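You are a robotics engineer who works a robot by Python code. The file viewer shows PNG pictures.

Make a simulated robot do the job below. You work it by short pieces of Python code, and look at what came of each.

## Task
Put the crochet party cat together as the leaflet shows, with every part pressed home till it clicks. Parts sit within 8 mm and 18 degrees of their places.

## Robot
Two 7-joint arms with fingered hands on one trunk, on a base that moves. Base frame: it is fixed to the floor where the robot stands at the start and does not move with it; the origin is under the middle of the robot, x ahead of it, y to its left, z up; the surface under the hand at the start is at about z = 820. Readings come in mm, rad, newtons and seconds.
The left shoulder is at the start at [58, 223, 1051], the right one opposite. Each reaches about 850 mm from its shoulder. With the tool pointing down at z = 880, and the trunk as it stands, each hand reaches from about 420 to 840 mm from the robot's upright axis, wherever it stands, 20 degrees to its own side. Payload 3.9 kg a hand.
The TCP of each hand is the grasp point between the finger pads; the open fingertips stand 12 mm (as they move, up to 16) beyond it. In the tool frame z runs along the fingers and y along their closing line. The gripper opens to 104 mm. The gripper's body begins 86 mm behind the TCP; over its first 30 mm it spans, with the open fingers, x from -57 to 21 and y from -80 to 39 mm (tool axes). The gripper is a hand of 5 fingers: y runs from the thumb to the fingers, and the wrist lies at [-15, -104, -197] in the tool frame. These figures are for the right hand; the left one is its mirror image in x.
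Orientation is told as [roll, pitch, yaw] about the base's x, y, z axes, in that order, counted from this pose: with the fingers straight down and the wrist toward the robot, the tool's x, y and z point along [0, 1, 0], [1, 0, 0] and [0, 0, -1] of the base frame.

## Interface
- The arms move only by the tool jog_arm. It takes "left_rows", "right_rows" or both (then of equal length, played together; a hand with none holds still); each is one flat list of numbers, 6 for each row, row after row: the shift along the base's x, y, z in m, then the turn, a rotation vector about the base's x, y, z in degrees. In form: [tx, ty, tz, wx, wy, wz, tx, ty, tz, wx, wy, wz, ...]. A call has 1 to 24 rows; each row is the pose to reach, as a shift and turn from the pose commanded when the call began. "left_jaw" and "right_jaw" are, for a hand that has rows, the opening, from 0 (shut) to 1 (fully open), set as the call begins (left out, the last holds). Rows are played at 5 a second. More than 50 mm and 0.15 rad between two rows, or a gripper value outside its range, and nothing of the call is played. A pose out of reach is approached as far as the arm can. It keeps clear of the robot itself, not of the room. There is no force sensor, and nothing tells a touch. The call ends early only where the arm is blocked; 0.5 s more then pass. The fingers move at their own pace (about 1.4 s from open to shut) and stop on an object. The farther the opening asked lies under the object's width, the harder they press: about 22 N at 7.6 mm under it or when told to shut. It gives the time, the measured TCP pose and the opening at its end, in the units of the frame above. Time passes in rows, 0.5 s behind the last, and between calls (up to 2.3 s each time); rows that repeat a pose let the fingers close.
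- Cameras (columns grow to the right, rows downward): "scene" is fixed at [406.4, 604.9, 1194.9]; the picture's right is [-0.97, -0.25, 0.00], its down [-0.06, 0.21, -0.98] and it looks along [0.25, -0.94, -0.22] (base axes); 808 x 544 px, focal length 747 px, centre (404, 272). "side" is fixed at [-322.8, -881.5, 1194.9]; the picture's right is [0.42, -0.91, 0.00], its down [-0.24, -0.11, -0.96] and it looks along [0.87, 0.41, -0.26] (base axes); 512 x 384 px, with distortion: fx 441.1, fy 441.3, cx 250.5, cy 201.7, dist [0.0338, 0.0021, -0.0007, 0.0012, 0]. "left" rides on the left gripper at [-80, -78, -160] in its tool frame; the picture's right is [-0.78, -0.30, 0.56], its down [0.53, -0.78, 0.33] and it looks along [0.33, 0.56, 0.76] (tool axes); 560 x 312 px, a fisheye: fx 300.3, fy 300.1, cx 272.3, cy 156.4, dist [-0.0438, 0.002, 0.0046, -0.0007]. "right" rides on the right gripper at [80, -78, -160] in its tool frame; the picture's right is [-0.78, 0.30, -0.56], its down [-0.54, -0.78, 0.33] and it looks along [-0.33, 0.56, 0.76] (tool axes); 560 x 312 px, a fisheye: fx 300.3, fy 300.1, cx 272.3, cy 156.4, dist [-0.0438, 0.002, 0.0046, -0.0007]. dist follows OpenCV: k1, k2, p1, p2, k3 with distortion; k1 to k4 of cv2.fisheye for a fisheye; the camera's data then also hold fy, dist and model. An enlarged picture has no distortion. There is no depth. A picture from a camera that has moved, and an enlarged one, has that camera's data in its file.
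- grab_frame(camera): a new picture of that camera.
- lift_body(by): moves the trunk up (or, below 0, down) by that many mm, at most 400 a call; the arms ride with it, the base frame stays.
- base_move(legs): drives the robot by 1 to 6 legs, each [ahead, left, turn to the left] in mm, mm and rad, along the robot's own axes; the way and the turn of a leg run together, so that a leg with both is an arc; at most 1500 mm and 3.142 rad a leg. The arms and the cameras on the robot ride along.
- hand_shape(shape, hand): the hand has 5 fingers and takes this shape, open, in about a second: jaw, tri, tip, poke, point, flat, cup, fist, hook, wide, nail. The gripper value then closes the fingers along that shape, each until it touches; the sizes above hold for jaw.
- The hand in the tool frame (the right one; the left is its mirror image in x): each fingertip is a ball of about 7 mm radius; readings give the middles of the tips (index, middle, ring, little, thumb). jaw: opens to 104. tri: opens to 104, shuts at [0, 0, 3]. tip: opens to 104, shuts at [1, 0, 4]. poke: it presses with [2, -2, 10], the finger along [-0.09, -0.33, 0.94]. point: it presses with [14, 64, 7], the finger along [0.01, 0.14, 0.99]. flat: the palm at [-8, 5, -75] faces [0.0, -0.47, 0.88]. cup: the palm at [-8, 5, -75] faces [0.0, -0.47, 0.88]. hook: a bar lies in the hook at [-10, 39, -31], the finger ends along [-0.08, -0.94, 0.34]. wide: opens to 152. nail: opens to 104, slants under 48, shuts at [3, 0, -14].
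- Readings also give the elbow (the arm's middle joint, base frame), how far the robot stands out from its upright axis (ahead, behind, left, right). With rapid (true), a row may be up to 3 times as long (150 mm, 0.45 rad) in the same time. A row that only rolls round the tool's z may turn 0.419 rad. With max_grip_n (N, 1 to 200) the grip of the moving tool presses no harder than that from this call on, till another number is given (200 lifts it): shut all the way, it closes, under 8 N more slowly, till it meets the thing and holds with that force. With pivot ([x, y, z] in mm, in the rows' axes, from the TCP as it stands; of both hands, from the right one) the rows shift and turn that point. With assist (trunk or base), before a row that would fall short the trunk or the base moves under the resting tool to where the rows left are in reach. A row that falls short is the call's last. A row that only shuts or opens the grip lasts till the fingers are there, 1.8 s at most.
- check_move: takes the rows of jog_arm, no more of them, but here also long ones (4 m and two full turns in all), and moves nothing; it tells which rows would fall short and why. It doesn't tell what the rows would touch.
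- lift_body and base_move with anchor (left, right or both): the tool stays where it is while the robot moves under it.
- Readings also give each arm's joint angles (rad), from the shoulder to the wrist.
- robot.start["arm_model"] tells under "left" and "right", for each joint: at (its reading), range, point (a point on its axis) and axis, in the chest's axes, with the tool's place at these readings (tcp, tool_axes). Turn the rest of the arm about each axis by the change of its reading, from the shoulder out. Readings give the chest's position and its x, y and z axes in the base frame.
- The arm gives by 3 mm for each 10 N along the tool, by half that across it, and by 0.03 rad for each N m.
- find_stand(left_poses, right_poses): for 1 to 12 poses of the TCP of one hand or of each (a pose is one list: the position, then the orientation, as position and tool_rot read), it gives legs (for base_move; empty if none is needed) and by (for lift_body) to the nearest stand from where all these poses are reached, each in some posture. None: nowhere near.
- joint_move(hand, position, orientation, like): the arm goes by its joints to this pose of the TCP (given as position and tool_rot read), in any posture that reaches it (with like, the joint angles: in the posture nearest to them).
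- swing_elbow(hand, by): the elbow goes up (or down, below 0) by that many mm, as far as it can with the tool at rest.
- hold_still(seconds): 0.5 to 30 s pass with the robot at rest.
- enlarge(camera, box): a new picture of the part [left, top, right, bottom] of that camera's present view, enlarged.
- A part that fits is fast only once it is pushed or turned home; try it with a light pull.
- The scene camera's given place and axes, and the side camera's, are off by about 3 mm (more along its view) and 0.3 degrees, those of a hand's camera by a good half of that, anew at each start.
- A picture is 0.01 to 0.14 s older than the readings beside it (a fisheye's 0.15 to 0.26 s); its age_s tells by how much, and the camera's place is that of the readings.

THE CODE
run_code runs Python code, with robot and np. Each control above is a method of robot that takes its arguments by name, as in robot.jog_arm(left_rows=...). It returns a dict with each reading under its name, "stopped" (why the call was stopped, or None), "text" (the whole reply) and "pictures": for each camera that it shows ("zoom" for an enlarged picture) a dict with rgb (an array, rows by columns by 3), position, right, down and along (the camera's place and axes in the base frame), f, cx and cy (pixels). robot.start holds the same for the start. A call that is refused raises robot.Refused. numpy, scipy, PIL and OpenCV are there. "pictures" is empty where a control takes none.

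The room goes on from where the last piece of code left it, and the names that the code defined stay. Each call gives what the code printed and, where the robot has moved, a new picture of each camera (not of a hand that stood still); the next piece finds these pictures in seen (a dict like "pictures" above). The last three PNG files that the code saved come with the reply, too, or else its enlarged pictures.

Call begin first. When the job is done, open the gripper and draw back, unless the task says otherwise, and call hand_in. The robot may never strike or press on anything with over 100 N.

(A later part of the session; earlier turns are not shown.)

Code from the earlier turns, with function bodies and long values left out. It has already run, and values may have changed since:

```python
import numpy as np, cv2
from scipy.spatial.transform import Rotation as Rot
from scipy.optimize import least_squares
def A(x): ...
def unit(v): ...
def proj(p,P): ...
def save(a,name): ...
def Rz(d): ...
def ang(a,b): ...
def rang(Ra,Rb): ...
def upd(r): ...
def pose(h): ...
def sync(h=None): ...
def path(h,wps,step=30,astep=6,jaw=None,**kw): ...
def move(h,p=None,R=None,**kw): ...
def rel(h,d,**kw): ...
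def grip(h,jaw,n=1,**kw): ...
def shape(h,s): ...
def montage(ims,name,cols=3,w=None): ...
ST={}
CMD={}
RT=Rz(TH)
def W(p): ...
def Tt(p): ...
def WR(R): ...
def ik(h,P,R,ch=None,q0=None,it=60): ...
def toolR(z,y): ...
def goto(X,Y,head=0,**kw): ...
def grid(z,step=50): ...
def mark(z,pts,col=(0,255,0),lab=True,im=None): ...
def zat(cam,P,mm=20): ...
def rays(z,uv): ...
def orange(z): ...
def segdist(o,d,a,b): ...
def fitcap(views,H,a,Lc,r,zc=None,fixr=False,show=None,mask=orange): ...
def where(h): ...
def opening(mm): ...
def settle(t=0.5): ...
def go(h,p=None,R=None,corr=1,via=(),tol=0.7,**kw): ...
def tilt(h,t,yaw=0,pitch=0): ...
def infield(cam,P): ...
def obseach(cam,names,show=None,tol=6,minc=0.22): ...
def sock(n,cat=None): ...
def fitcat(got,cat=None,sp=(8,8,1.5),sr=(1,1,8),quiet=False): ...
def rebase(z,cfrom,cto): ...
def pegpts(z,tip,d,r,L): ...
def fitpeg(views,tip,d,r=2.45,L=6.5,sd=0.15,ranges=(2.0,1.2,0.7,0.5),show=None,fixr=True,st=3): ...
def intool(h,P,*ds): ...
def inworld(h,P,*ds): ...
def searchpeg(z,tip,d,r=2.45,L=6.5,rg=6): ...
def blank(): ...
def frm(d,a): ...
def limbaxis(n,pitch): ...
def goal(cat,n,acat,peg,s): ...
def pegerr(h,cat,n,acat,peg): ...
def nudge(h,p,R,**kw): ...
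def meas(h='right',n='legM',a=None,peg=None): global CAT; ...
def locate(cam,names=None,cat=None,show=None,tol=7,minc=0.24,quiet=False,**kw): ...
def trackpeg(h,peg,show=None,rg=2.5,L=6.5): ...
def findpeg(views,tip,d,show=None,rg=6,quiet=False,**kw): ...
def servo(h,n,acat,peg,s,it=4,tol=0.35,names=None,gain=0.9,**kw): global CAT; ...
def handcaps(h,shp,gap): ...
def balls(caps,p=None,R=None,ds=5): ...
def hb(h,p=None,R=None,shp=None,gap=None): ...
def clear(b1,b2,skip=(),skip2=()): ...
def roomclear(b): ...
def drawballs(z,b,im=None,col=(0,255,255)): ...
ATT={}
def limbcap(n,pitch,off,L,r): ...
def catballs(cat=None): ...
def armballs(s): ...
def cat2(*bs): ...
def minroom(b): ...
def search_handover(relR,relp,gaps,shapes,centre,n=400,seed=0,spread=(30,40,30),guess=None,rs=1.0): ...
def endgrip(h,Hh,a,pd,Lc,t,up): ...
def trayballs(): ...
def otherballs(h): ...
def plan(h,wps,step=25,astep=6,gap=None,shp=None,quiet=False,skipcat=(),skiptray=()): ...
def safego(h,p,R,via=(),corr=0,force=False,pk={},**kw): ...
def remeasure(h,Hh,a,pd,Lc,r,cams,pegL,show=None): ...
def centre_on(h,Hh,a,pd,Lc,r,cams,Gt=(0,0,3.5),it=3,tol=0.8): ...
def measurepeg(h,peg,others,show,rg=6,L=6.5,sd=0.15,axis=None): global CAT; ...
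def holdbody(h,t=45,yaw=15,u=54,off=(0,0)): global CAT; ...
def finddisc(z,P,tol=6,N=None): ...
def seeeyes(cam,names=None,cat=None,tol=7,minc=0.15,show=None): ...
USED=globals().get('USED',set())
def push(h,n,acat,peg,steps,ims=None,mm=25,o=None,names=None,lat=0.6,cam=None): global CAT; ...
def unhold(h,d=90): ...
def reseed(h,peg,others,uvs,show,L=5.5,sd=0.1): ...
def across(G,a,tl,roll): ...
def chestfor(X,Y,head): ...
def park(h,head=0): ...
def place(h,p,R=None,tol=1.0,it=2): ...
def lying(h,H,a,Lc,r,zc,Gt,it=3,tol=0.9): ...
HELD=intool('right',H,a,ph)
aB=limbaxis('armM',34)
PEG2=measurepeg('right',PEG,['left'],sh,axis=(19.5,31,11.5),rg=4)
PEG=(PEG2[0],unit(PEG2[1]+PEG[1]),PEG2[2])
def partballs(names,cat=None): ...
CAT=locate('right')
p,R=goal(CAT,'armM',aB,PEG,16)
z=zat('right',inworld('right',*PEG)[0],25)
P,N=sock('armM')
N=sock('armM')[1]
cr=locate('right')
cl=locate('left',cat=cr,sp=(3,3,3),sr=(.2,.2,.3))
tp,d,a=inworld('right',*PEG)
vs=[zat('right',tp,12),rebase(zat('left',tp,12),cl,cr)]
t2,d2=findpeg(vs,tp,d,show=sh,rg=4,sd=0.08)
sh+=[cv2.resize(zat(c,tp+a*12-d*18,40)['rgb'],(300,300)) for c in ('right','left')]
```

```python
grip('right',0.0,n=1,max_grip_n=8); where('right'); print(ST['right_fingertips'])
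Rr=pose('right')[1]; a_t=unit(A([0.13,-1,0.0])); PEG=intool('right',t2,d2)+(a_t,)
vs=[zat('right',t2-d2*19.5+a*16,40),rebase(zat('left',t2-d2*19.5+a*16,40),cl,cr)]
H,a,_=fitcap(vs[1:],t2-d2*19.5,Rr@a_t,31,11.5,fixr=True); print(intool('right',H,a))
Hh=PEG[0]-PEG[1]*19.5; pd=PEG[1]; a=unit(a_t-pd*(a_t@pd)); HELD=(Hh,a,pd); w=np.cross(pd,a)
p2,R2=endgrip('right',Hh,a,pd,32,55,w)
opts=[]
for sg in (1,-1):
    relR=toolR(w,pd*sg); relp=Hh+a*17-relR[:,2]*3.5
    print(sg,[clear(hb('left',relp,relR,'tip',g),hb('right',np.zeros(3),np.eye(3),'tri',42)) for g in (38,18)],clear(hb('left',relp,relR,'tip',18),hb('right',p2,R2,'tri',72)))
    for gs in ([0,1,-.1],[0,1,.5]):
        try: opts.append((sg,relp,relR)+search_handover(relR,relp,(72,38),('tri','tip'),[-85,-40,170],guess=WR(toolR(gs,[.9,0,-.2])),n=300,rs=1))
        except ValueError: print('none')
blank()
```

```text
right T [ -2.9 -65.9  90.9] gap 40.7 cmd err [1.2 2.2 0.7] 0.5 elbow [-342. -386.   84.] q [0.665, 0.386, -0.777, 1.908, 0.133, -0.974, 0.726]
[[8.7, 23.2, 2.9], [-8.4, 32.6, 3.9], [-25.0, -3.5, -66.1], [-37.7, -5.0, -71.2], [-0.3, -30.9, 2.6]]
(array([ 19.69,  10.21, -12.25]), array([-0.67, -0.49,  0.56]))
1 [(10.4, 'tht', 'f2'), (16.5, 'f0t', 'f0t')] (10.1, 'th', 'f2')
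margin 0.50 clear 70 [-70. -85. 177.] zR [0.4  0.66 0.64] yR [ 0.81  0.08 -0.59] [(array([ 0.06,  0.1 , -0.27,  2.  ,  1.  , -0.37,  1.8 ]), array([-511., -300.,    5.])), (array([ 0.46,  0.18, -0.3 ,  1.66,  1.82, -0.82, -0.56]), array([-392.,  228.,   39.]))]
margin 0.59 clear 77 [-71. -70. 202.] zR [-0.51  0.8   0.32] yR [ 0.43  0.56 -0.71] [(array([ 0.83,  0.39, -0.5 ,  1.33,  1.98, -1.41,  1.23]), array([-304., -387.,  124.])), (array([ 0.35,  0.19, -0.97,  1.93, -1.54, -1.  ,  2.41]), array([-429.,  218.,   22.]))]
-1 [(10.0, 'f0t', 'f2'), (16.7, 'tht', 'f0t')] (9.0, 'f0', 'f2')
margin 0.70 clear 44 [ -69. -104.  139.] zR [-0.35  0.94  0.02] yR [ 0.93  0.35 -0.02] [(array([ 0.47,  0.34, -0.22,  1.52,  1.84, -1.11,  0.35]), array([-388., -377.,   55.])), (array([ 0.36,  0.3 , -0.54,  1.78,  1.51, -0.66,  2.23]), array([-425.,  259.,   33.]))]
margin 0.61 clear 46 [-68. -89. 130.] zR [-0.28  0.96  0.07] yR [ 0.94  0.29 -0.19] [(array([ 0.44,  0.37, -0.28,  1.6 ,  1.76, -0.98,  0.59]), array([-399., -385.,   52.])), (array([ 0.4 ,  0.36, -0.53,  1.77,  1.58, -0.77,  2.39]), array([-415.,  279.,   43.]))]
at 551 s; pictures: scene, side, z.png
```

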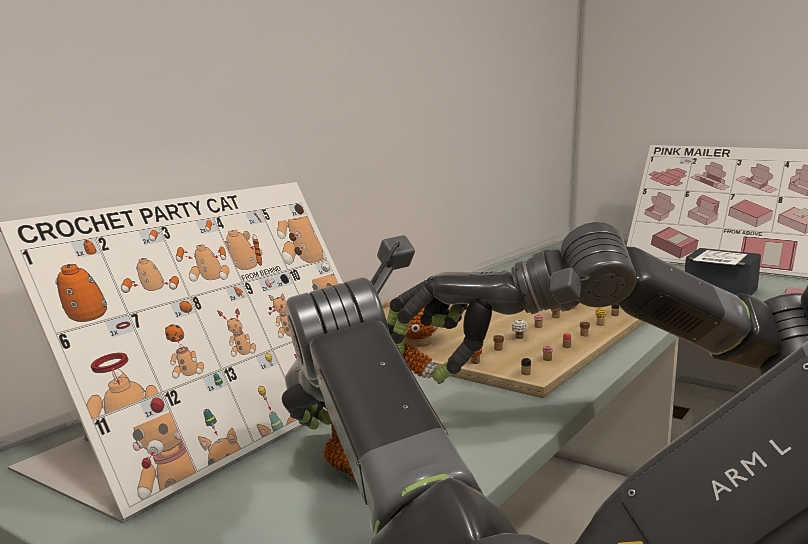

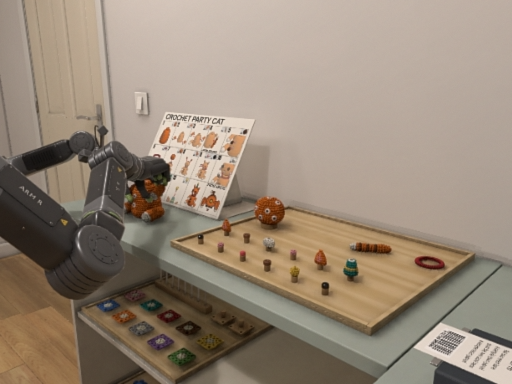

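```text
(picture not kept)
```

```python
sg,relp,relR,pr,Rr=opts[2]; pl_,Rl=pr+Rr@relp,Rr@relR
unhold('left',100); 
safego('right',pr,Rr,via=[(CMD['right'][0]+RT@[-20,-25,30],CMD['right'][1])])
shape('left','tip'); grip('left',opening(38))
p,R=CMD['left']; Rm=Rot.from_rotvec(0.5*Rot.from_matrix(Rl@R.T).as_rotvec()).as_matrix()@R
safego('left',pl_-Rl[:,2]*35,Rl,via=[(W([-100,40,170]),Rm)]); where('left'); where('right'); print(ST['right_fingertips'])
Hh,a,pd=inworld('right',*HELD)
vs=[zat(c,Hh+a*16,45) for c in ('left','right','scene')]
montage([mark(z,proj(z,[Hh,Hh+a*31,Hh+pd*19.5])) for z in vs],'m.png',w=450)
```

```text
right plan: err 0.0 margin 0.47 q6 -0.64 {} elbow [-389. -377.   56.]
left plan: err 0.0 margin 0.61 q6 -0.64 {'table': (30.5, 'palm'), 'cat': (39.9, 'f0t', 'armP'), 'hand': (34.5, 'f0t', 'f1t')} elbow [-444.  284.   35.]
left T [-89.5 -69.5 113.8] gap 37.8 cmd err [-2.4  0.8  0.9] 0.2 elbow [-463.  241.   15.] q [0.222, 0.23, -0.358, 1.812, 1.504, -0.824, 2.128]
right T [ -71.4 -106.3  137.2] gap 42.1 cmd err [-2.2 -1.9 -1.6] 0.4 elbow [-388. -414.   72.] q [0.508, 0.463, -0.377, 1.527, 2.007, -0.969, 0.288]
[[8.7, 23.2, 2.9], [-7.7, 31.0, 3.7], [-25.0, -3.5, -66.1], [-37.7, -5.0, -71.2], [0.1, -32.5, 2.6]]
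at 568 s; pictures: scene, right, left, side, m.png
```

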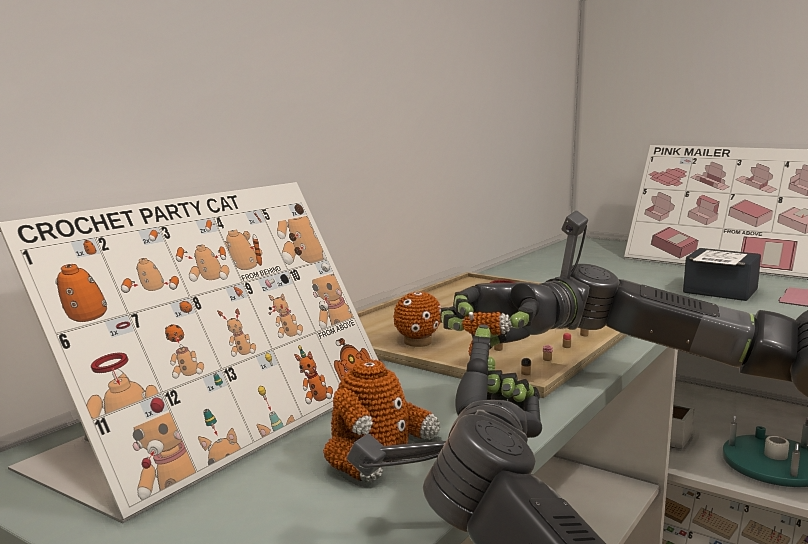

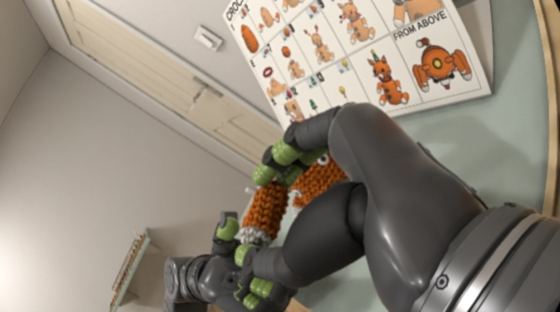

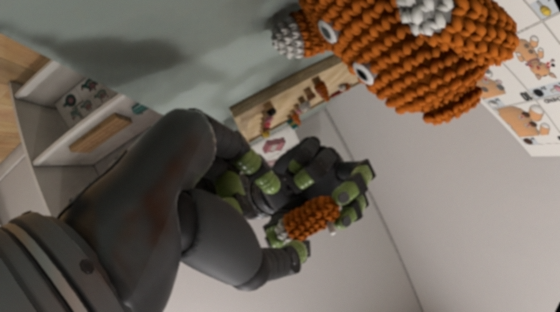

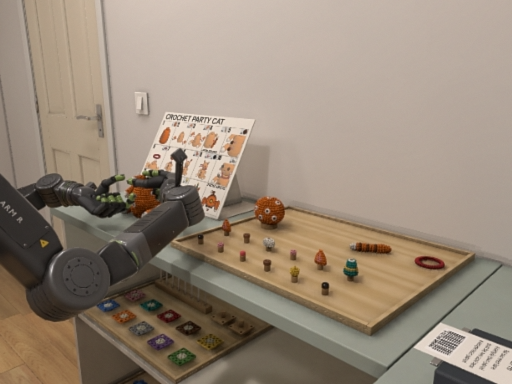

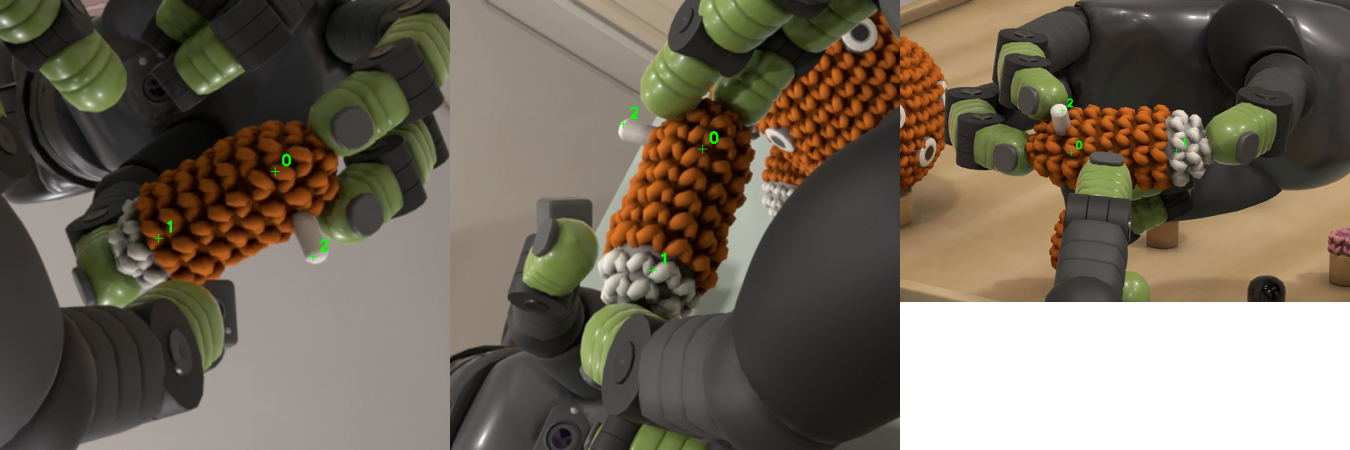

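```python
w=np.cross(pd,a); Rl=toolR(w,-pd); pl_=Hh+a*18-Rl[:,2]*3.5
place('left',pl_-Rl[:,2]*10,Rl,it=1); place('left',pl_,Rl,it=1); where('left')
grip('left',0.0,n=4,max_grip_n=15); where('left'); print(ST['left_fingertips'])
im0=[zat(c,Hh+a*16,45)['rgb'] for c in ('left','scene')]
assert 13<ST['left_finger_gap']<23
grip('right',opening(72),n=4); settle()
Hh,a,pd=remeasure('right',Hh,a,pd,31,11.5,['right','scene','left'],0)
p2,R2=endgrip('right',Hh,a,pd,31,52,np.cross(pd,a)); plan('right',[(p2,R2)])
place('right',p2,R2,it=1); sh=[]
Hh,a,pd=remeasure('right',Hh,a,pd,31,11.5,['right','scene','left'],0,sh); print(intool('right',Hh,a,pd))
montage(im0+sh,'m.png',w=330,cols=5)
```

```text
left T [-76.5 -97.7 132.7] gap 37.8 cmd err [-2.7 -1.   0.4] 0.5 elbow [-436.  240.   28.] q [0.316, 0.229, -0.452, 1.792, 1.449, -0.761, 2.222]
left T [-76.7 -98.  132.6] gap 18.6 cmd err [-2.8 -1.2  0.3] 0.5 elbow [-436.  240.   28.] q [0.316, 0.229, -0.454, 1.792, 1.449, -0.761, 2.222]
[[-1.2, 16.4, 4.0], [8.1, -3.4, -57.6], [26.0, -6.8, -63.8], [37.3, -6.0, -69.7], [-1.0, -15.2, 1.8]]
limb moved [ 12.5 -24.1   6.2] own view [ 2.2 -6. ] turned 64.8
right plan: err 2.1 margin 0.00 q6 -0.53 {'table': (-1.7, 'wrist'), 'hand': (-7.9, 'th', 'f2')} elbow [-535. -148.   27.]
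FAR FROM COMMAND [-1.78  0.54 -1.07] 5.428612960151292
clock: 583.1
left_position: [520.2, -177.3, 953.2]
left_tool_rot: [2.987, 0.959, -1.657]
left_finger_gap: 18.6
left_shape: tip
left_fingertips: [[-1.2, 16.4, 4.0], [8.2, -2.5, -58.9], [24.9, -3.9, -65.9], [36.7, -5.2, -69.4], [-1.0, -15.2, 1.8]]
left_joint angles: [0.316, 0.229, -0.452, 1.792, 1.449, -0.761, 2.224]
left_elbow: [300.0, 259.8, 846.0]
right_position: [529.9, -193.0, 954.5]
right_tool
Traceback (most recent call last):
  File "code92", line 10, in <module>
    place('right',p2,R2,it=1); sh=[]
    ~~~~~^^^^^^^^^^^^^^^^^^^^
  File "code85", line 4, in place
    if not nudge(h,p,R,step=12): raise RuntimeError('fell short')
                                 ^^^^^^^^^^^^^^^^^^^^^^^^^^^^^^^^
RuntimeError: fell short
at 583 s; pictures: scene, right, left, side, 1415_zoom.png, 1416_zoom.png, 1417_zoom.png
```

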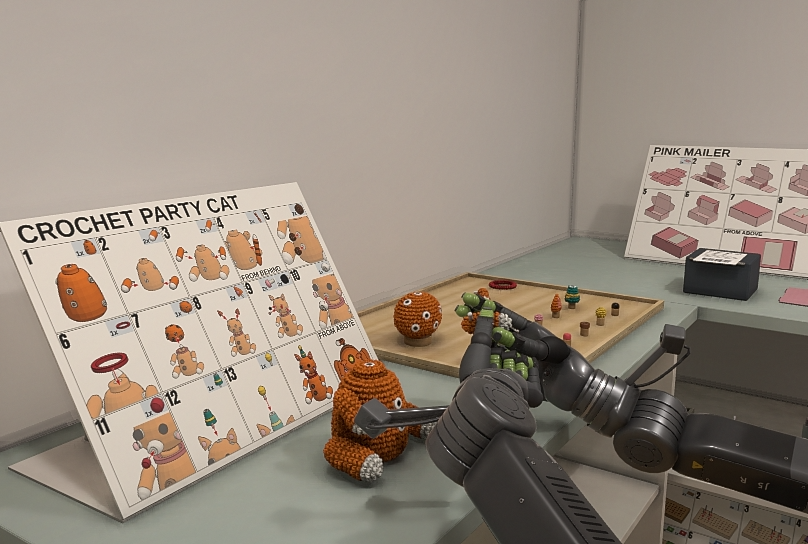

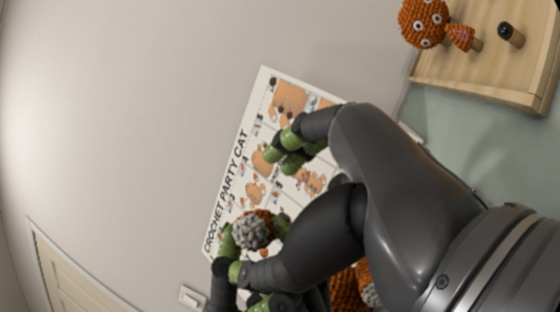

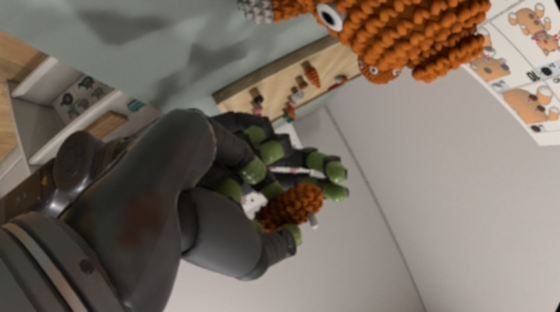

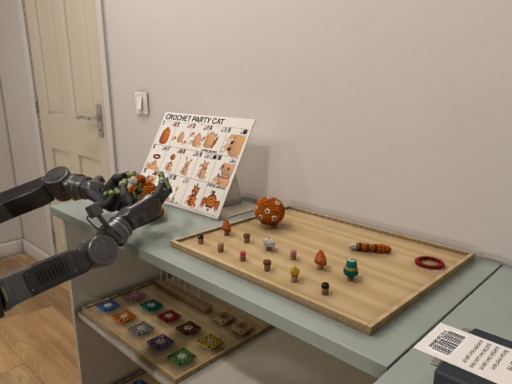

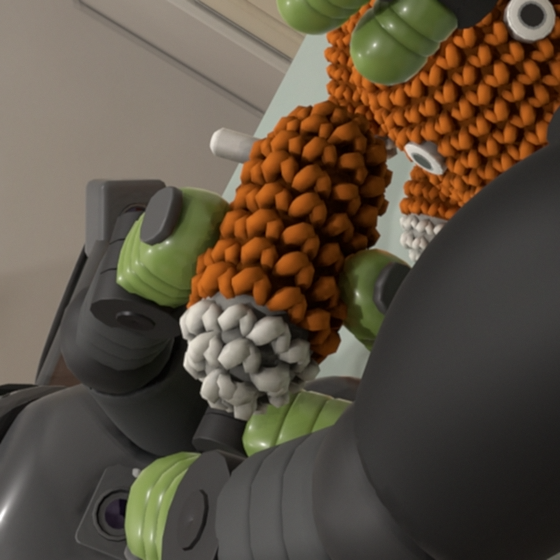

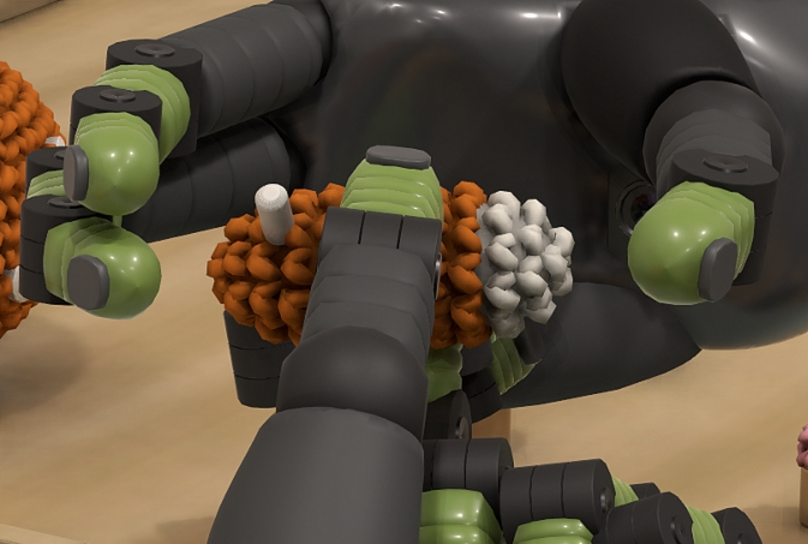

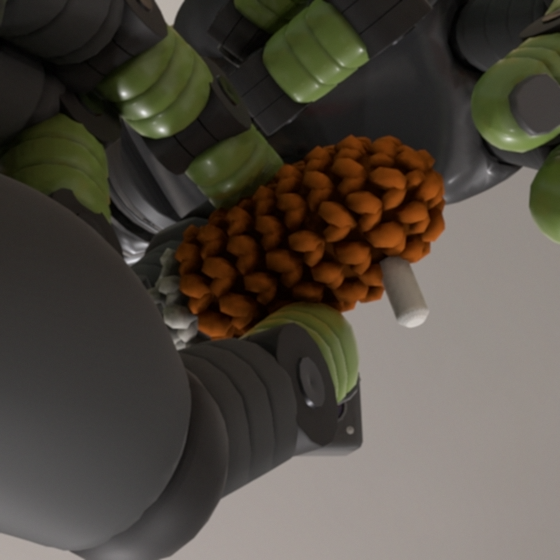

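```python
where('right'); where('left'); print(roomclear(hb('right')),clear(hb('right'),hb('left')))
sync('right'); ok=move('right',W([-71.4,-106.3,137.2]),Rr,step=8,astep=4); settle(); print(ok); where('right'); where('left')
_remeasure=remeasure
def remeasure(h,Hh,a,pd,Lc,r,cams,pegL,show=None):
    out=_remeasure(h,Hh,a,pd,Lc,r,cams,pegL,show)
    if np.linalg.norm(out[0]-Hh)>9 or ang(out[1],a)>13: raise RuntimeError('fit implausible')
    return out
_place=place
def place(h,p,R=None,tol=1.0,it=2,big=False):
    q,Q=pose(h)
    if not big and (np.linalg.norm(p-q)>70 or (R is not None and rang(R,Q)>25)): raise RuntimeError('too big for a fine move')
    return _place(h,p,R,tol,it)
Hh,a,pd=inworld('right',*HELD)
vs=[zat(c,Hh+a*16,45) for c in ('left','right','scene')]
montage([mark(z,proj(z,[Hh,Hh+a*31,Hh+pd*19.5]),im=grid(z)) for z in vs],'m.png')
```

```text
right T [ -62.2 -108.5  134.5] gap 73.9 cmd err [0. 0. 0.] 0.0 elbow [-535. -226.    6.] q [-0.01, -0.154, -0.119, 1.721, 2.573, -0.408, -0.888]
left T [-76.8 -97.1 133.2] gap 18.6 cmd err [-2.9 -0.4  0.9] 0.4 elbow [-436.  236.   26.] q [0.316, 0.229, -0.452, 1.792, 1.449, -0.761, 2.224]
{'table': (3.3, 'wrist'), 'wall': (366.9, 'f1'), 'leaflet': (165.5, 'f3')} (-7.2, 'th', 'f2')
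True
right T [ -70.2 -105.9  137.2] gap 73.9 cmd err [1.2 0.4 0. ] 0.4 elbow [-370. -468.  117.] q [0.653, 0.668, -0.726, 1.534, 2.381, -0.759, 0.096]
left T [-75.9 -97.6 131.7] gap 18.6 cmd err [-2.1 -0.9 -0.6] 0.5 elbow [-436.  236.   26.] q [0.316, 0.229, -0.454, 1.794, 1.447, -0.761, 2.225]
at 588 s; pictures: scene, right, side
```

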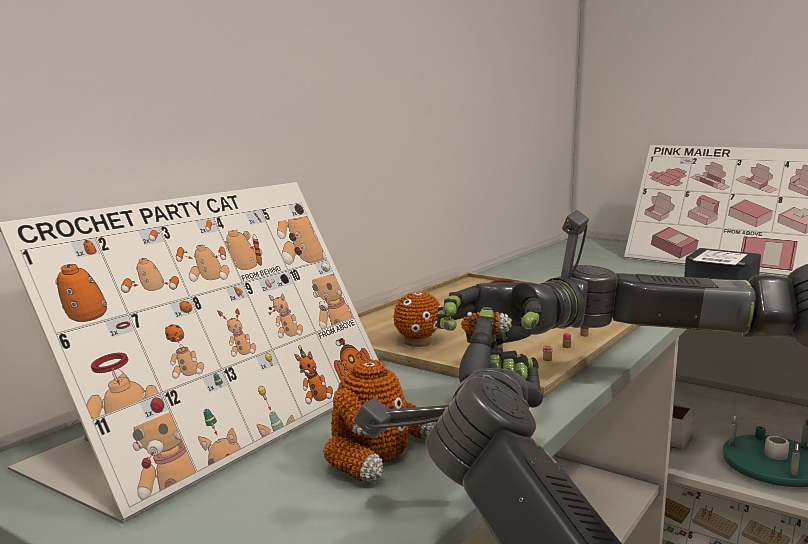

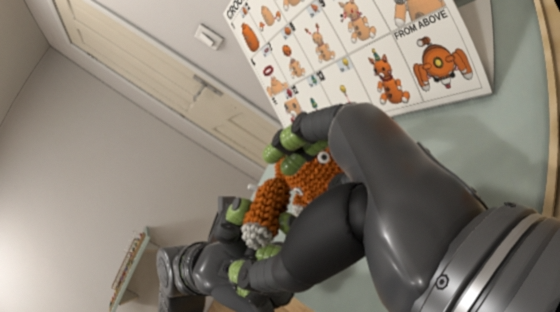

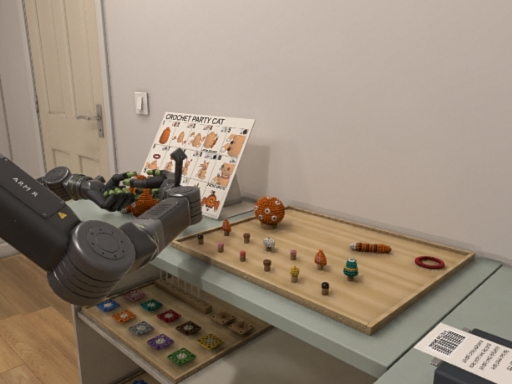

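```python
lib19=r'''
def alloutline(z,mask,close=7):
    m=cv2.morphologyEx(mask,cv2.MORPH_CLOSE,cv2.getStructuringElement(2,(close,close)))
    cs=[c[:,0] for c in cv2.findContours(m,cv2.RETR_EXTERNAL,cv2.CHAIN_APPROX_NONE)[0] if cv2.contourArea(c)>300]
    if not cs: return np.zeros((0,2))
    c=np.concatenate(cs).astype(float); H,Wd=mask.shape
    return c[(c[:,0]>2)&(c[:,1]>2)&(c[:,0]<Wd-3)&(c[:,1]<H-3)][::4]
def fitcap(views,H,a,Lc,r,zc=None,fixr=True,show=None,mask=orange,gate=(6,3,1.8),shift=0.0):
    """shift: how far (mm) each later view may be off against the first"""
    cs=[alloutline(z,mask(z)) for z in views]; rs=[rays(z,c) for z,c in zip(views,cs)]; nv=len(views)
    def dist(x,i): 
        o,d=rs[i]; off=0 if i==0 else x[5+2*i-1]*A(views[i]['right'])+x[5+2*i]*A(views[i]['down'])
        return segdist(o+off,d,x[:3],x[:3]+unit(x[3:6])*Lc)-r
    x=np.r_[H,a,np.zeros(2*(nv-1))]
    for g in gate:
        keep=[np.abs(dist(x,i))<g for i in range(nv)]; fs=g/3
        def res(x):
            e=np.concatenate([dist(x,i)[keep[i]] for i in range(nv)]); e=np.sign(e)*np.sqrt(np.log1p((e/fs)**2))*fs
            e=np.r_[e,(np.linalg.norm(x[3:6])-1)*10,(x[:3]-H)*0.25,(x[3:6]-a)*12,x[6:]*(2.5/shift if shift else 100)]
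            return e if zc is None else np.r_[e,(x[2]-zc)*20,x[5]*300]
        x=least_squares(res,x).x
    if show is not None:
        for i,(z,c) in enumerate(zip(views,cs)):
            im=z['rgb'].copy()
            for p,k in zip(c,dist(x,i)):
                if abs(k)<3: cv2.circle(im,(int(p[0]),int(p[1])),1,(0,255,0) if abs(k)<1 else (0,0,255),-1)
            show.append(mark(z,proj(z,[x[:3],x[:3]+unit(x[3:6])*Lc]),im=im))
    return x[:3],unit(x[3:6]),r
def remeasure(h,Hh,a,pd,Lc,r,cams,pegL=0,show=None):
    cams=[h]+[c for c in cams if c!=h]; vs=[zat(c,Hh+a*Lc/2,Lc/2+r+15) for c in cams]
    H2,a2,_=fitcap(vs,Hh,a,Lc,r,show=show,shift=1.0)
    print('limb moved',(RT.T@(H2-Hh)).round(1),'turned %.1f'%ang(a,a2))
    if np.linalg.norm(H2-Hh)>9 or ang(a2,a)>13: raise RuntimeError('fit implausible')
    return H2,a2,unit(pd-a2*(pd@a2))
'''
open('lib19.py','w').write(lib19); exec(lib19)
sh=[]; Hh,a,pd=remeasure('right',Hh,a,pd,31,11.5,['right','scene','left'],0,sh); print(intool('right',Hh,a,pd))
montage(sh,'m.png',w=450)
```

```text
limb moved [ 1.6 -0.9 -0. ] turned 2.3
(array([-5.26, 17.03,  5.89]), array([ 0.07, -1.  ,  0.  ]), array([0.8 , 0.06, 0.59]))
at 588 s; pictures: m.png
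```

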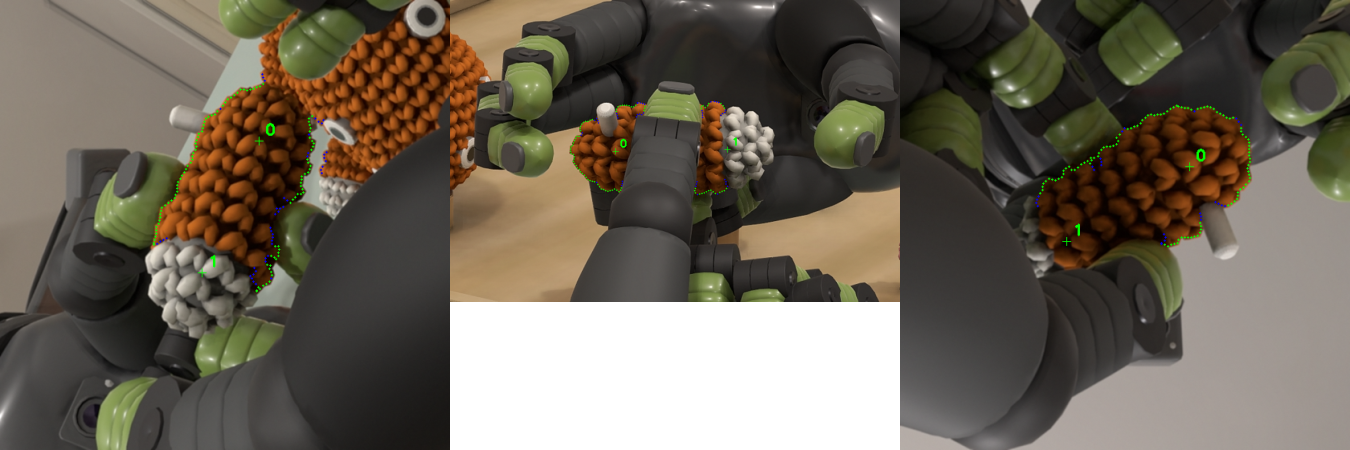

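```python
p2,R2=endgrip('right',Hh,a,pd,31,52,np.cross(pd,a))
assert plan('right',[(p2,R2)])
place('right',p2,R2,it=0)
def centre_hip(h,Hh,a,pd,Lc,r,cams,Ht,it=4,tol=0.5):
    for k in range(it+1):
        Hh,a,pd=remeasure(h,Hh,a,pd,Lc,r,cams); c,at=intool(h,Hh,a); e=c-Ht; print(' hip in tool',c,'axis',at)
        if (abs(e[0])<tol and abs(e[2])<1.0 and abs(e[1])<1.8) or k==it: break
        rel(h,pose(h)[1]@e*0.8); settle()
    return Hh,a,pd
Hh,a,pd=centre_hip('right',Hh,a,pd,31,11.5,['right','scene','left'],A([0.3,15.5,4.0]))
HELD=intool('right',Hh,a,pd)
grip('right',0.0,n=6,max_grip_n=12); settle(); where('right'); print(ST['right_fingertips'])
montage([zat(c,Hh+a*16,42)['rgb'] for c in ('right','scene','left')],'m.png',w=400)
```

```text
right plan: err 0.0 margin 0.62 q6 -0.97 {'table': (13.9, 'fore'), 'hand': (11.8, 'f2', 'f0'), 'tray': (32.4, 'wrist', 'eye1')} elbow [-407. -343.   34.]
limb moved [-1.2  1.5  1.8] turned 1.8
 hip in tool [ 0.94 15.59  5.87] axis [-0.02 -1.   -0.02]
limb moved [-0.7  0.4 -0.3] turned 3.0
 hip in tool [-0.6  15.71  3.31] axis [-0.   -1.    0.03]
limb moved [ 0.9 -1.6 -0.1] turned 0.6
 hip in tool [ 0.51 15.    3.22] axis [-0.01 -1.    0.04]
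right T [ -70.6 -102.1  133.1] gap 44.9 cmd err [0.5 0.2 0.9] 0.4 elbow [-389. -430.   81.] q [0.515, 0.529, -0.585, 1.459, 2.456, -0.826, 0.124]
[[9.3, 29.2, 3.4], [-9.5, 29.5, 3.8], [-24.5, -5.6, -65.0], [-35.7, -5.6, -69.6], [0.8, -32.8, 2.9]]
at 595 s; pictures: scene, right, side, m.png
```

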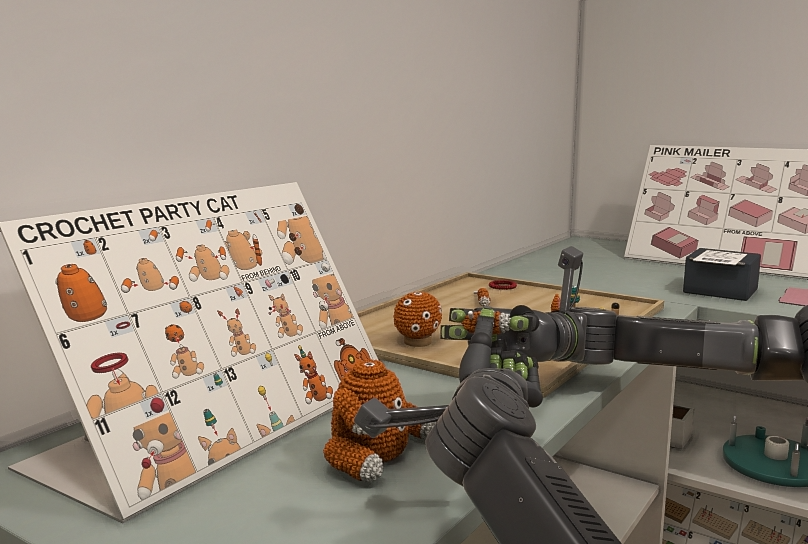

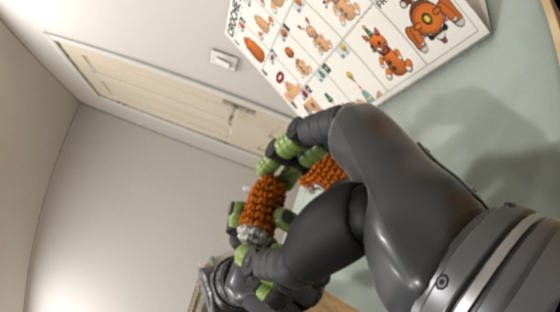

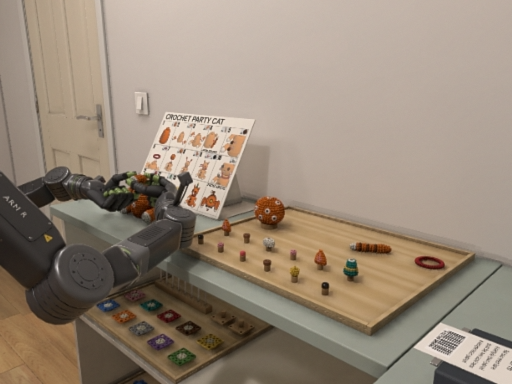

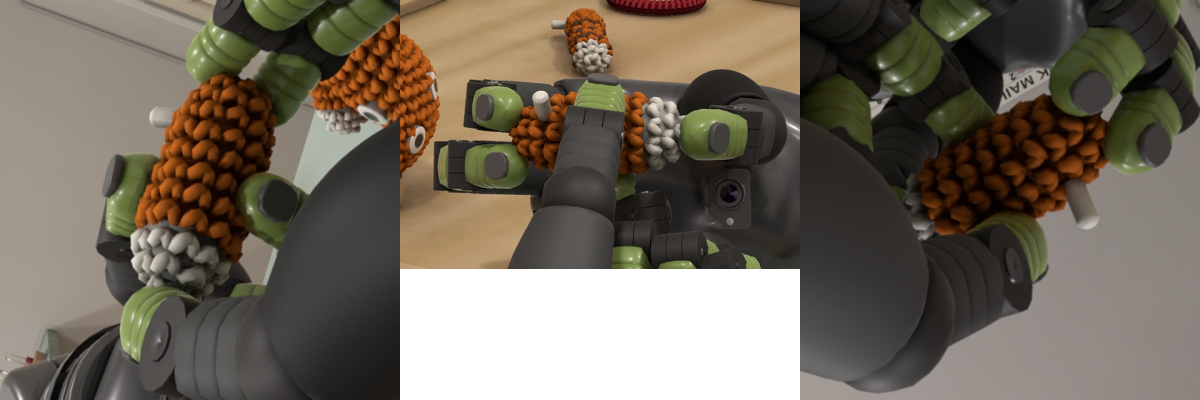

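```python
grip('left',opening(36),n=4); p,R=CMD['left']; move('left',p-R[:,2]*40,R,step=12)
PEG=(HELD[0]+HELD[2]*19.5,HELD[2],HELD[1])
p,R=goal(CAT,'armM',aB,PEG,45); p=p+RT@[-10,0,20]
safego('right',p,R,via=[(W([-60,-125,165]),Rot.from_rotvec(0.5*Rot.from_matrix(R@CMD['right'][1].T).as_rotvec()).as_matrix()@CMD['right'][1])]) if False else None
pL,RL=W([-30,130,150]),tilt('left',35,-10); p0,Ra=CMD['left']
safego('left',pL,RL,via=[(W([-110,20,170]),Rot.from_rotvec(0.45*Rot.from_matrix(RL@Ra.T).as_rotvec()).as_matrix()@Ra)])
shape('left','jaw'); grip('left',1.0,max_grip_n=200)
safego('right',p,R); CAT=locate('right')
holdbody('left',t=40,yaw=8,u=55)
CAT=locate('right'); p,R=goal(CAT,'armM',aB,PEG,24); safego('right',p+[0,0,6],R,step=15)
def pegpair(h,peg,show,rg=3,L=5.5,sd=0.08):
    global CAT
    o='left' if h=='right' else 'right'; c=locate(h,quiet=True); co=locate(o,cat=c,sp=(3,3,3),sr=(.2,.2,.3),quiet=True); CAT=c
    tp,d,a=inworld(h,*peg); vs=[zat(h,tp,12),rebase(zat(o,tp,12),co,c)]
    t2,d2=findpeg(vs,tp,d,show=show,rg=rg,sd=sd,L=L); return intool(h,t2,d2,a)
sh=[]; PEG2=pegpair('right',PEG,sh); print(PEG,PEG2,ST['right_fingertips'][:2]); montage(sh,'m.png')
```

```text
left plan: err 0.0 margin 0.60 q6 -0.78 {'table': (33.8, 'palm'), 'hand': (37.2, 'f0t', 'f1t')} elbow [-358.  424.  216.]
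right plan: err 0.0 margin 0.65 q6 -0.68 {'table': (28.6, 'fore'), 'tray': (37.7, 'wrist', 'eye1')} elbow [-352. -441.  114.]
cat by ['right'] ['neck', 'b1', 'b2', 'armM'] T [ 9.94  6.76 -0.72] rpy [0.13 0.02 2.89] res 0.01 sd [0.2 0.2 0.2 0.3 0.3 0.4]
cat by ['left'] ['neck', 'b1', 'b2'] T [ 9.62  4.49 -0.39] rpy [0.02 0.04 2.56] res 0.01 sd [0.1 0.6 0.9 0.4 0.2 0.5]
left plan: err 0.0 margin 0.80 q6 -0.91 {'cat': (22.4, 'tht', 'armP')} elbow [-317.  355.  165.]
left plan: err 0.0 margin 0.92 q6 -0.93 {'table': (31.6, 'f2t'), 'cat': (12.6, 'th', 'armP')} elbow [-321.  326.  131.]
left T [12.7 10.1 57.2] gap 72.1 cmd err [1.  1.8 0.3] 0.2 elbow [-329.  307.  113.] q [0.771, 0.464, -0.637, 1.578, 0.965, -1.011, 0.723]
cat by ['right'] ['neck', 'b1', 'b2', 'armM'] T [14.48  6.77  0.2 ] rpy [ 0.74 -0.54  3.11] res 0.04 sd [0.2 0.2 0.2 0.3 0.3 0.4]
right plan: err 0.0 margin 0.68 q6 -0.60 {'cat': (36.9, 'f0t', 'body')} elbow [-333. -443.  129.]
peg moved [-0.9 -0.1 -0.4] ray miss [0.33 0.33] dir [-0.06  0.92 -0.38] turned 1.0
(array([12.59, 15.49, 18.51]), array([0.62, 0.02, 0.78]), array([-0.01, -1.  ,  0.04])) (array([12.79, 14.57, 18.5 ]), array([0.61, 0.01, 0.79]), array([-0.01, -1.  ,  0.04])) [[7.3, 30.0, 3.6], [-9.7, 27.6, 3.3]]
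at 618 s; pictures: scene, right, left, side, m.png
```

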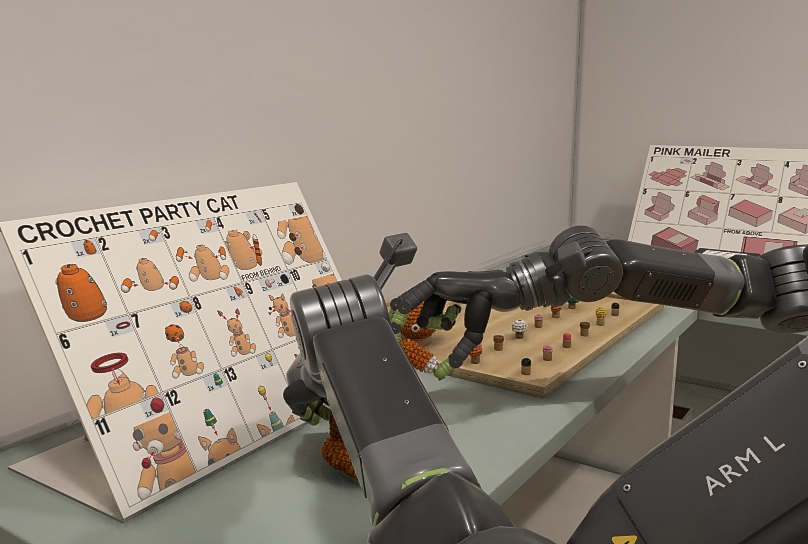

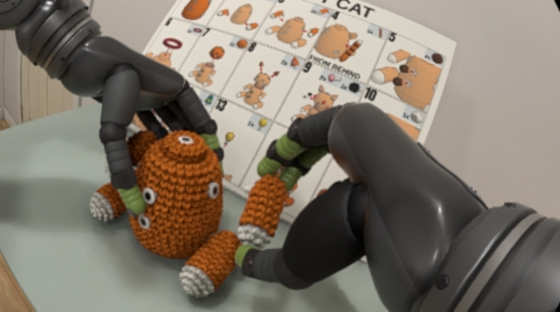

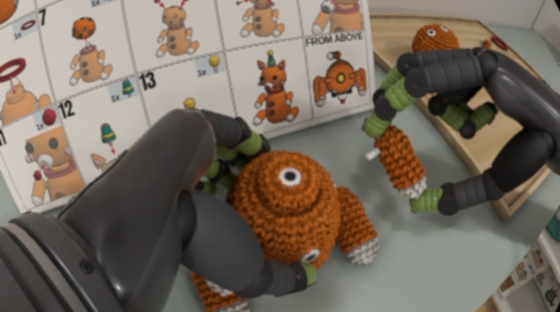

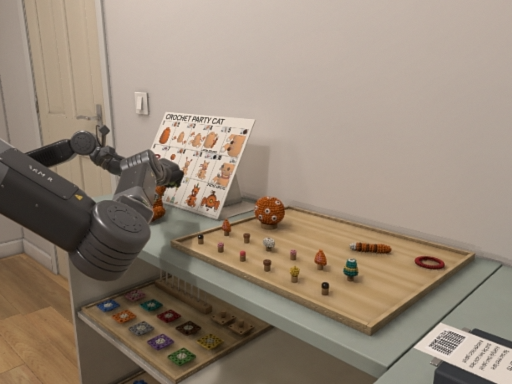

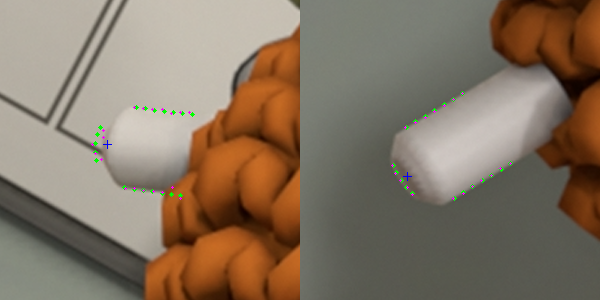

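```python
PEG=PEG2
servo('right','armM',aB,PEG,10,it=1); servo('right','armM',aB,PEG,4,it=1)
ims=[]; es=push('right','armM',aB,PEG,[1.2,1.5,2,2.5,2.5],ims,mm=22); montage(ims,'m.png',cols=5,w=280)
```

```text
cat by ['right'] ['neck', 'b1', 'b2'] T [13.69  7.21  1.52] rpy [ 0.71 -0.55  2.78] res 0.00 sd [0.2 0.3 0.3 0.3 0.3 0.5]
  tip: out 26.79, across -2.71 -5.57; tilt 1.2 roll -0.1
  tip: out 10.06, across -0.16 0.44; tilt 0.1 roll 0.2
cat by ['right'] ['neck', 'b1', 'b2'] T [14.52  8.31 -0.73] rpy [ 0.55 -0.53  2.48] res 0.00 sd [0.2 0.3 0.2 0.3 0.3 0.5]
  tip: out 10.14, across -0.21 0.22; tilt 0.1 roll 0.2
  tip: out 4.78, across 0.07 0.56; tilt 0.1 roll 0.2
step 1.2 lag 0.3 other 0.3 gap 45.9  tip: out 3.35, across -0.19 -0.19; tilt 0.1 roll 0.3
step 1.5 lag 0.4 other 0.3 gap 45.9  tip: out 1.43, across 0.16 -0.68; tilt 0.1 roll 0.3
step 2.0 lag -0.8 other 0.4 gap 45.9  tip: out -0.02, across 0.70 -0.25; tilt 0.2 roll 0.2
step 2.5 lag 0.8 other 0.7 gap 45.9  tip: out -2.04, across 0.15 -0.17; tilt 0.3 roll 0.3
step 2.5 lag -0.2 other 0.6 gap 46.0  tip: out -5.15, across -0.07 -0.30; tilt 0.2 roll 0.3
at 627 s; pictures: scene, right, side, m.png
```

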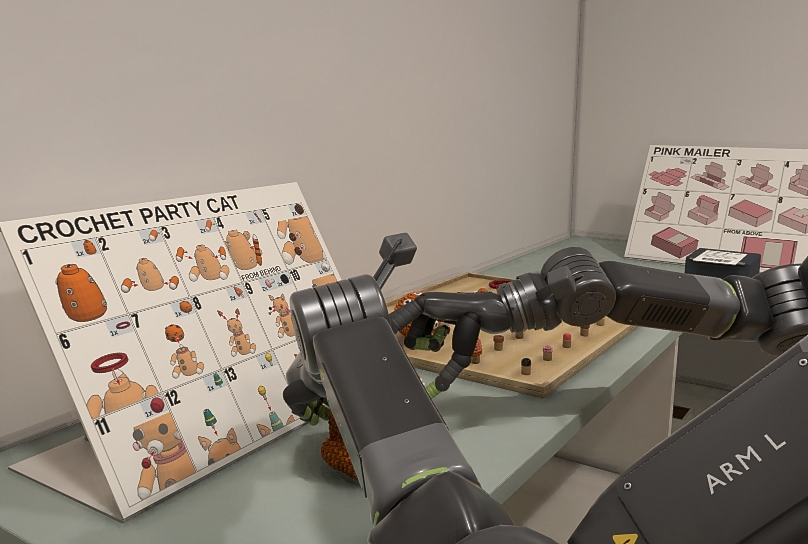

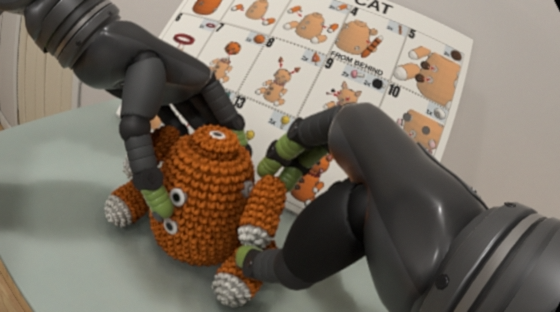

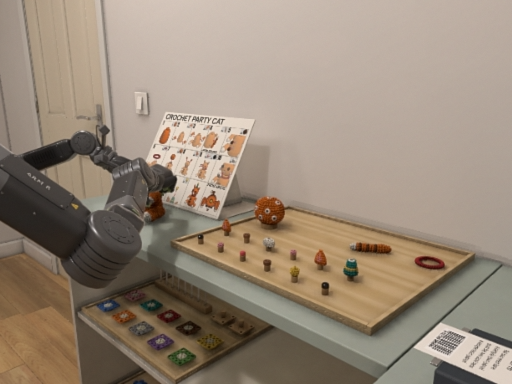

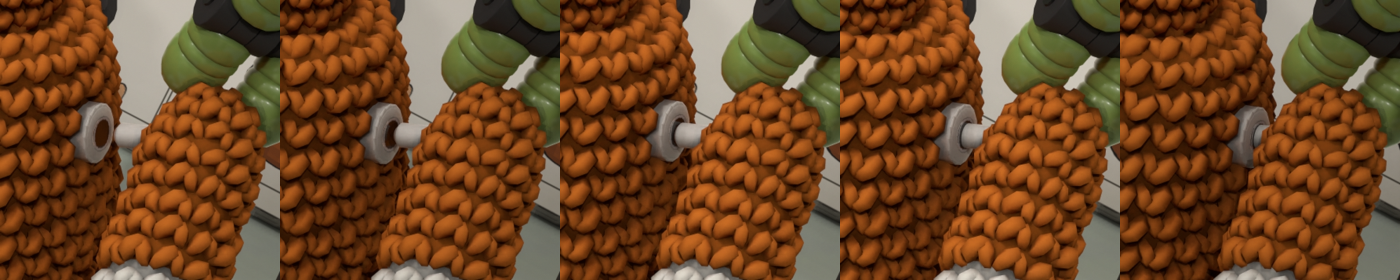

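```python
grip('right',0.0,n=2,max_grip_n=200)
ims=[]; es=push('right','armM',aB,PEG,[2.5,2.5,2.5,2.5,1.5],ims,mm=22,lat=0.3); es=push('right','armM',aB,PEG,[-6,-4,-2.5],ims,mm=22,lat=0); montage(ims,'m.png',cols=8,w=200)
```

```text
step 2.5 lag 2.1 other 0.6 gap 40.5  tip: out -6.62, across 0.48 -0.14; tilt 0.2 roll 0.3
step 2.5 lag 1.2 other 0.8 gap 41.9  tip: out -8.08, across 0.72 0.39; tilt 0.4 roll 0.3
step 2.5 lag 2.6 other 1.6 gap 42.2  tip: out -8.94, across 0.69 -0.04; tilt 1.0 roll 0.2
step 2.5 lag 3.4 other 1.7 gap 42.2  tip: out -9.10, across 0.64 -0.03; tilt 1.0 roll 0.2
step 1.5 lag 4.4 other 1.9 gap 42.2  tip: out -9.22, across 0.38 0.05; tilt 1.4 roll -0.3
step -6.0 lag -0.1 other 1.6 gap 42.2  tip: out -8.89, across 0.67 0.25; tilt 0.9 roll -0.2
step -4.0 lag -2.0 other -0.4 gap 42.0  tip: out -8.51, across 0.64 0.31; tilt 1.0 roll -0.5
step -2.5 lag -3.0 other 0.9 gap 42.1  tip: out -8.27, across 0.73 0.19; tilt 1.1 roll -0.4
at 637 s; pictures: scene, right, side, m.png
```

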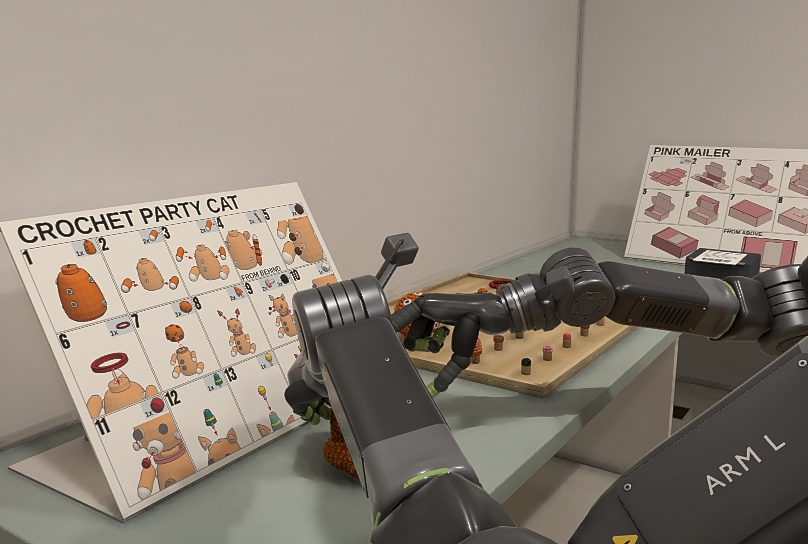

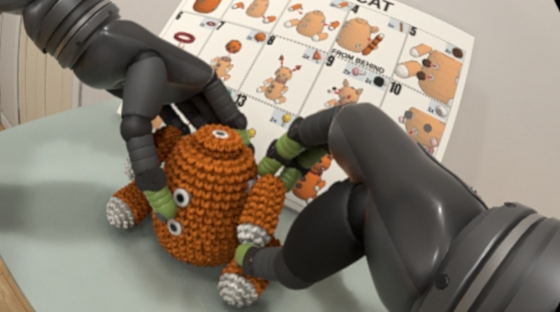

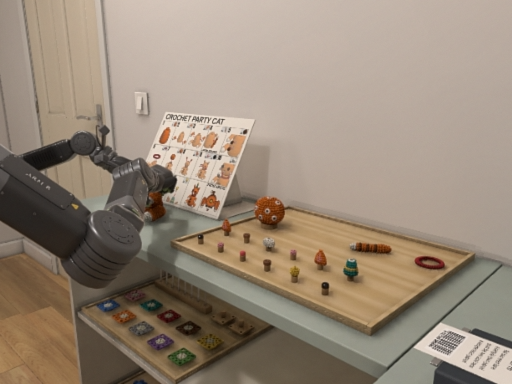

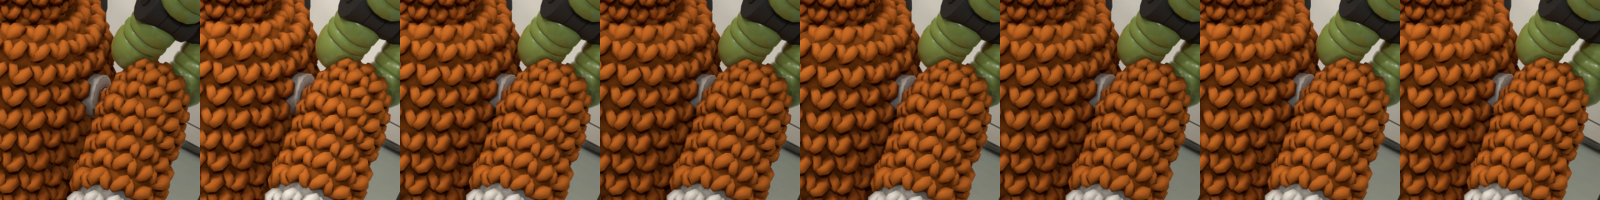

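```python
N=sock('armM')[1]; rel('right',-N*5,step=4); USED.add('armM'); ATT['armM']=limbcap('armM',34,11,31,11.5)
grip('right',opening(70),n=3)
p,R=CMD['right']; path('right',[(p-R[:,2]*25+N*10,R),(p-R[:,2]*60+N*30+[0,0,30],R)],step=15); settle()
CAT=locate('right'); z=zat('right',CAT[0]+[0,0,50],85); save(z['rgb'],'m.png')
safego('right',W([-50,-290,220]),tilt('right',35))
def catyaw(c=None): return np.degrees(np.arctan2(*(RT.T@(c or CAT)[1][:,0])[1::-1]))
def turnpath(h,dyaw,to,lift=8):
    p,R=CMD[h]; c=CAT[0].copy(); c[2]=820; wps=[(p+[0,0,lift],R)]; n=int(abs(dyaw)/10)+1
    for i in range(1,n+1):
        Q=Rz(dyaw*i/n); wps.append((c+(to-c)*i/n+Q@(p-c)+[0,0,lift],Q@R))
    return wps
wps=turnpath('left',90-catyaw(),W([0,0,0]))
p0,Ra=CMD['left']; q=ST['left_joint angles']
for p,R in wps:
    s=ik('left',p,R,None,q,it=20); q=s['q']; print(round(s['err']),round(s['marg'],2),q,Tt(s['elbow']).round(),minroom(armballs(s)))
```

```text
cat by ['right'] ['neck', 'b1', 'b2'] T [13.64  7.1  -0.1 ] rpy [ 0.02 -0.34  1.84] res 0.00 sd [0.3 0.3 0.5 0.3 0.3 0.5]
right plan: err 0.0 margin 0.52 q6 -0.75 {} elbow [-396. -565.  267.]
0 0.93 [ 0.85  0.53 -0.76  1.58  1.02 -0.95  0.79] [-320.  325.  135.] 124.5
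0 0.83 [ 0.83  0.54 -0.8   1.68  0.78 -0.96  1.11] [-326.  330.  132.] 127.1
0 0.75 [ 0.77  0.5  -0.78  1.77  0.53 -1.06  1.35] [-333.  317.  116.] 122.7
0 0.69 [ 0.7   0.41 -0.73  1.82  0.31 -1.21  1.5 ] [-341.  291.   94.] 117.4
0 0.66 [ 0.64  0.29 -0.67  1.85  0.08 -1.35  1.58] [-349.  254.   72.] 115.8
0 0.54 [ 0.58  0.14 -0.62  1.84 -0.15 -1.46  1.62] [-360.  208.   54.] 114.3
0 0.4 [ 0.53 -0.   -0.58  1.81 -0.38 -1.54  1.66] [-371.  161.   46.] 115.5
0 0.28 [ 0.51 -0.12 -0.55  1.74 -0.58 -1.6   1.73] [-377.  121.   46.] 117.0
0 0.18 [ 0.52 -0.22 -0.54  1.66 -0.75 -1.67  1.83] [-377.   90.   54.] 117.8
0 0.1 [ 0.55 -0.3  -0.53  1.54 -0.88 -1.74  1.95] [-372.   65.   66.] 117.8
at 645 s; pictures: scene, right, side, m.png
```

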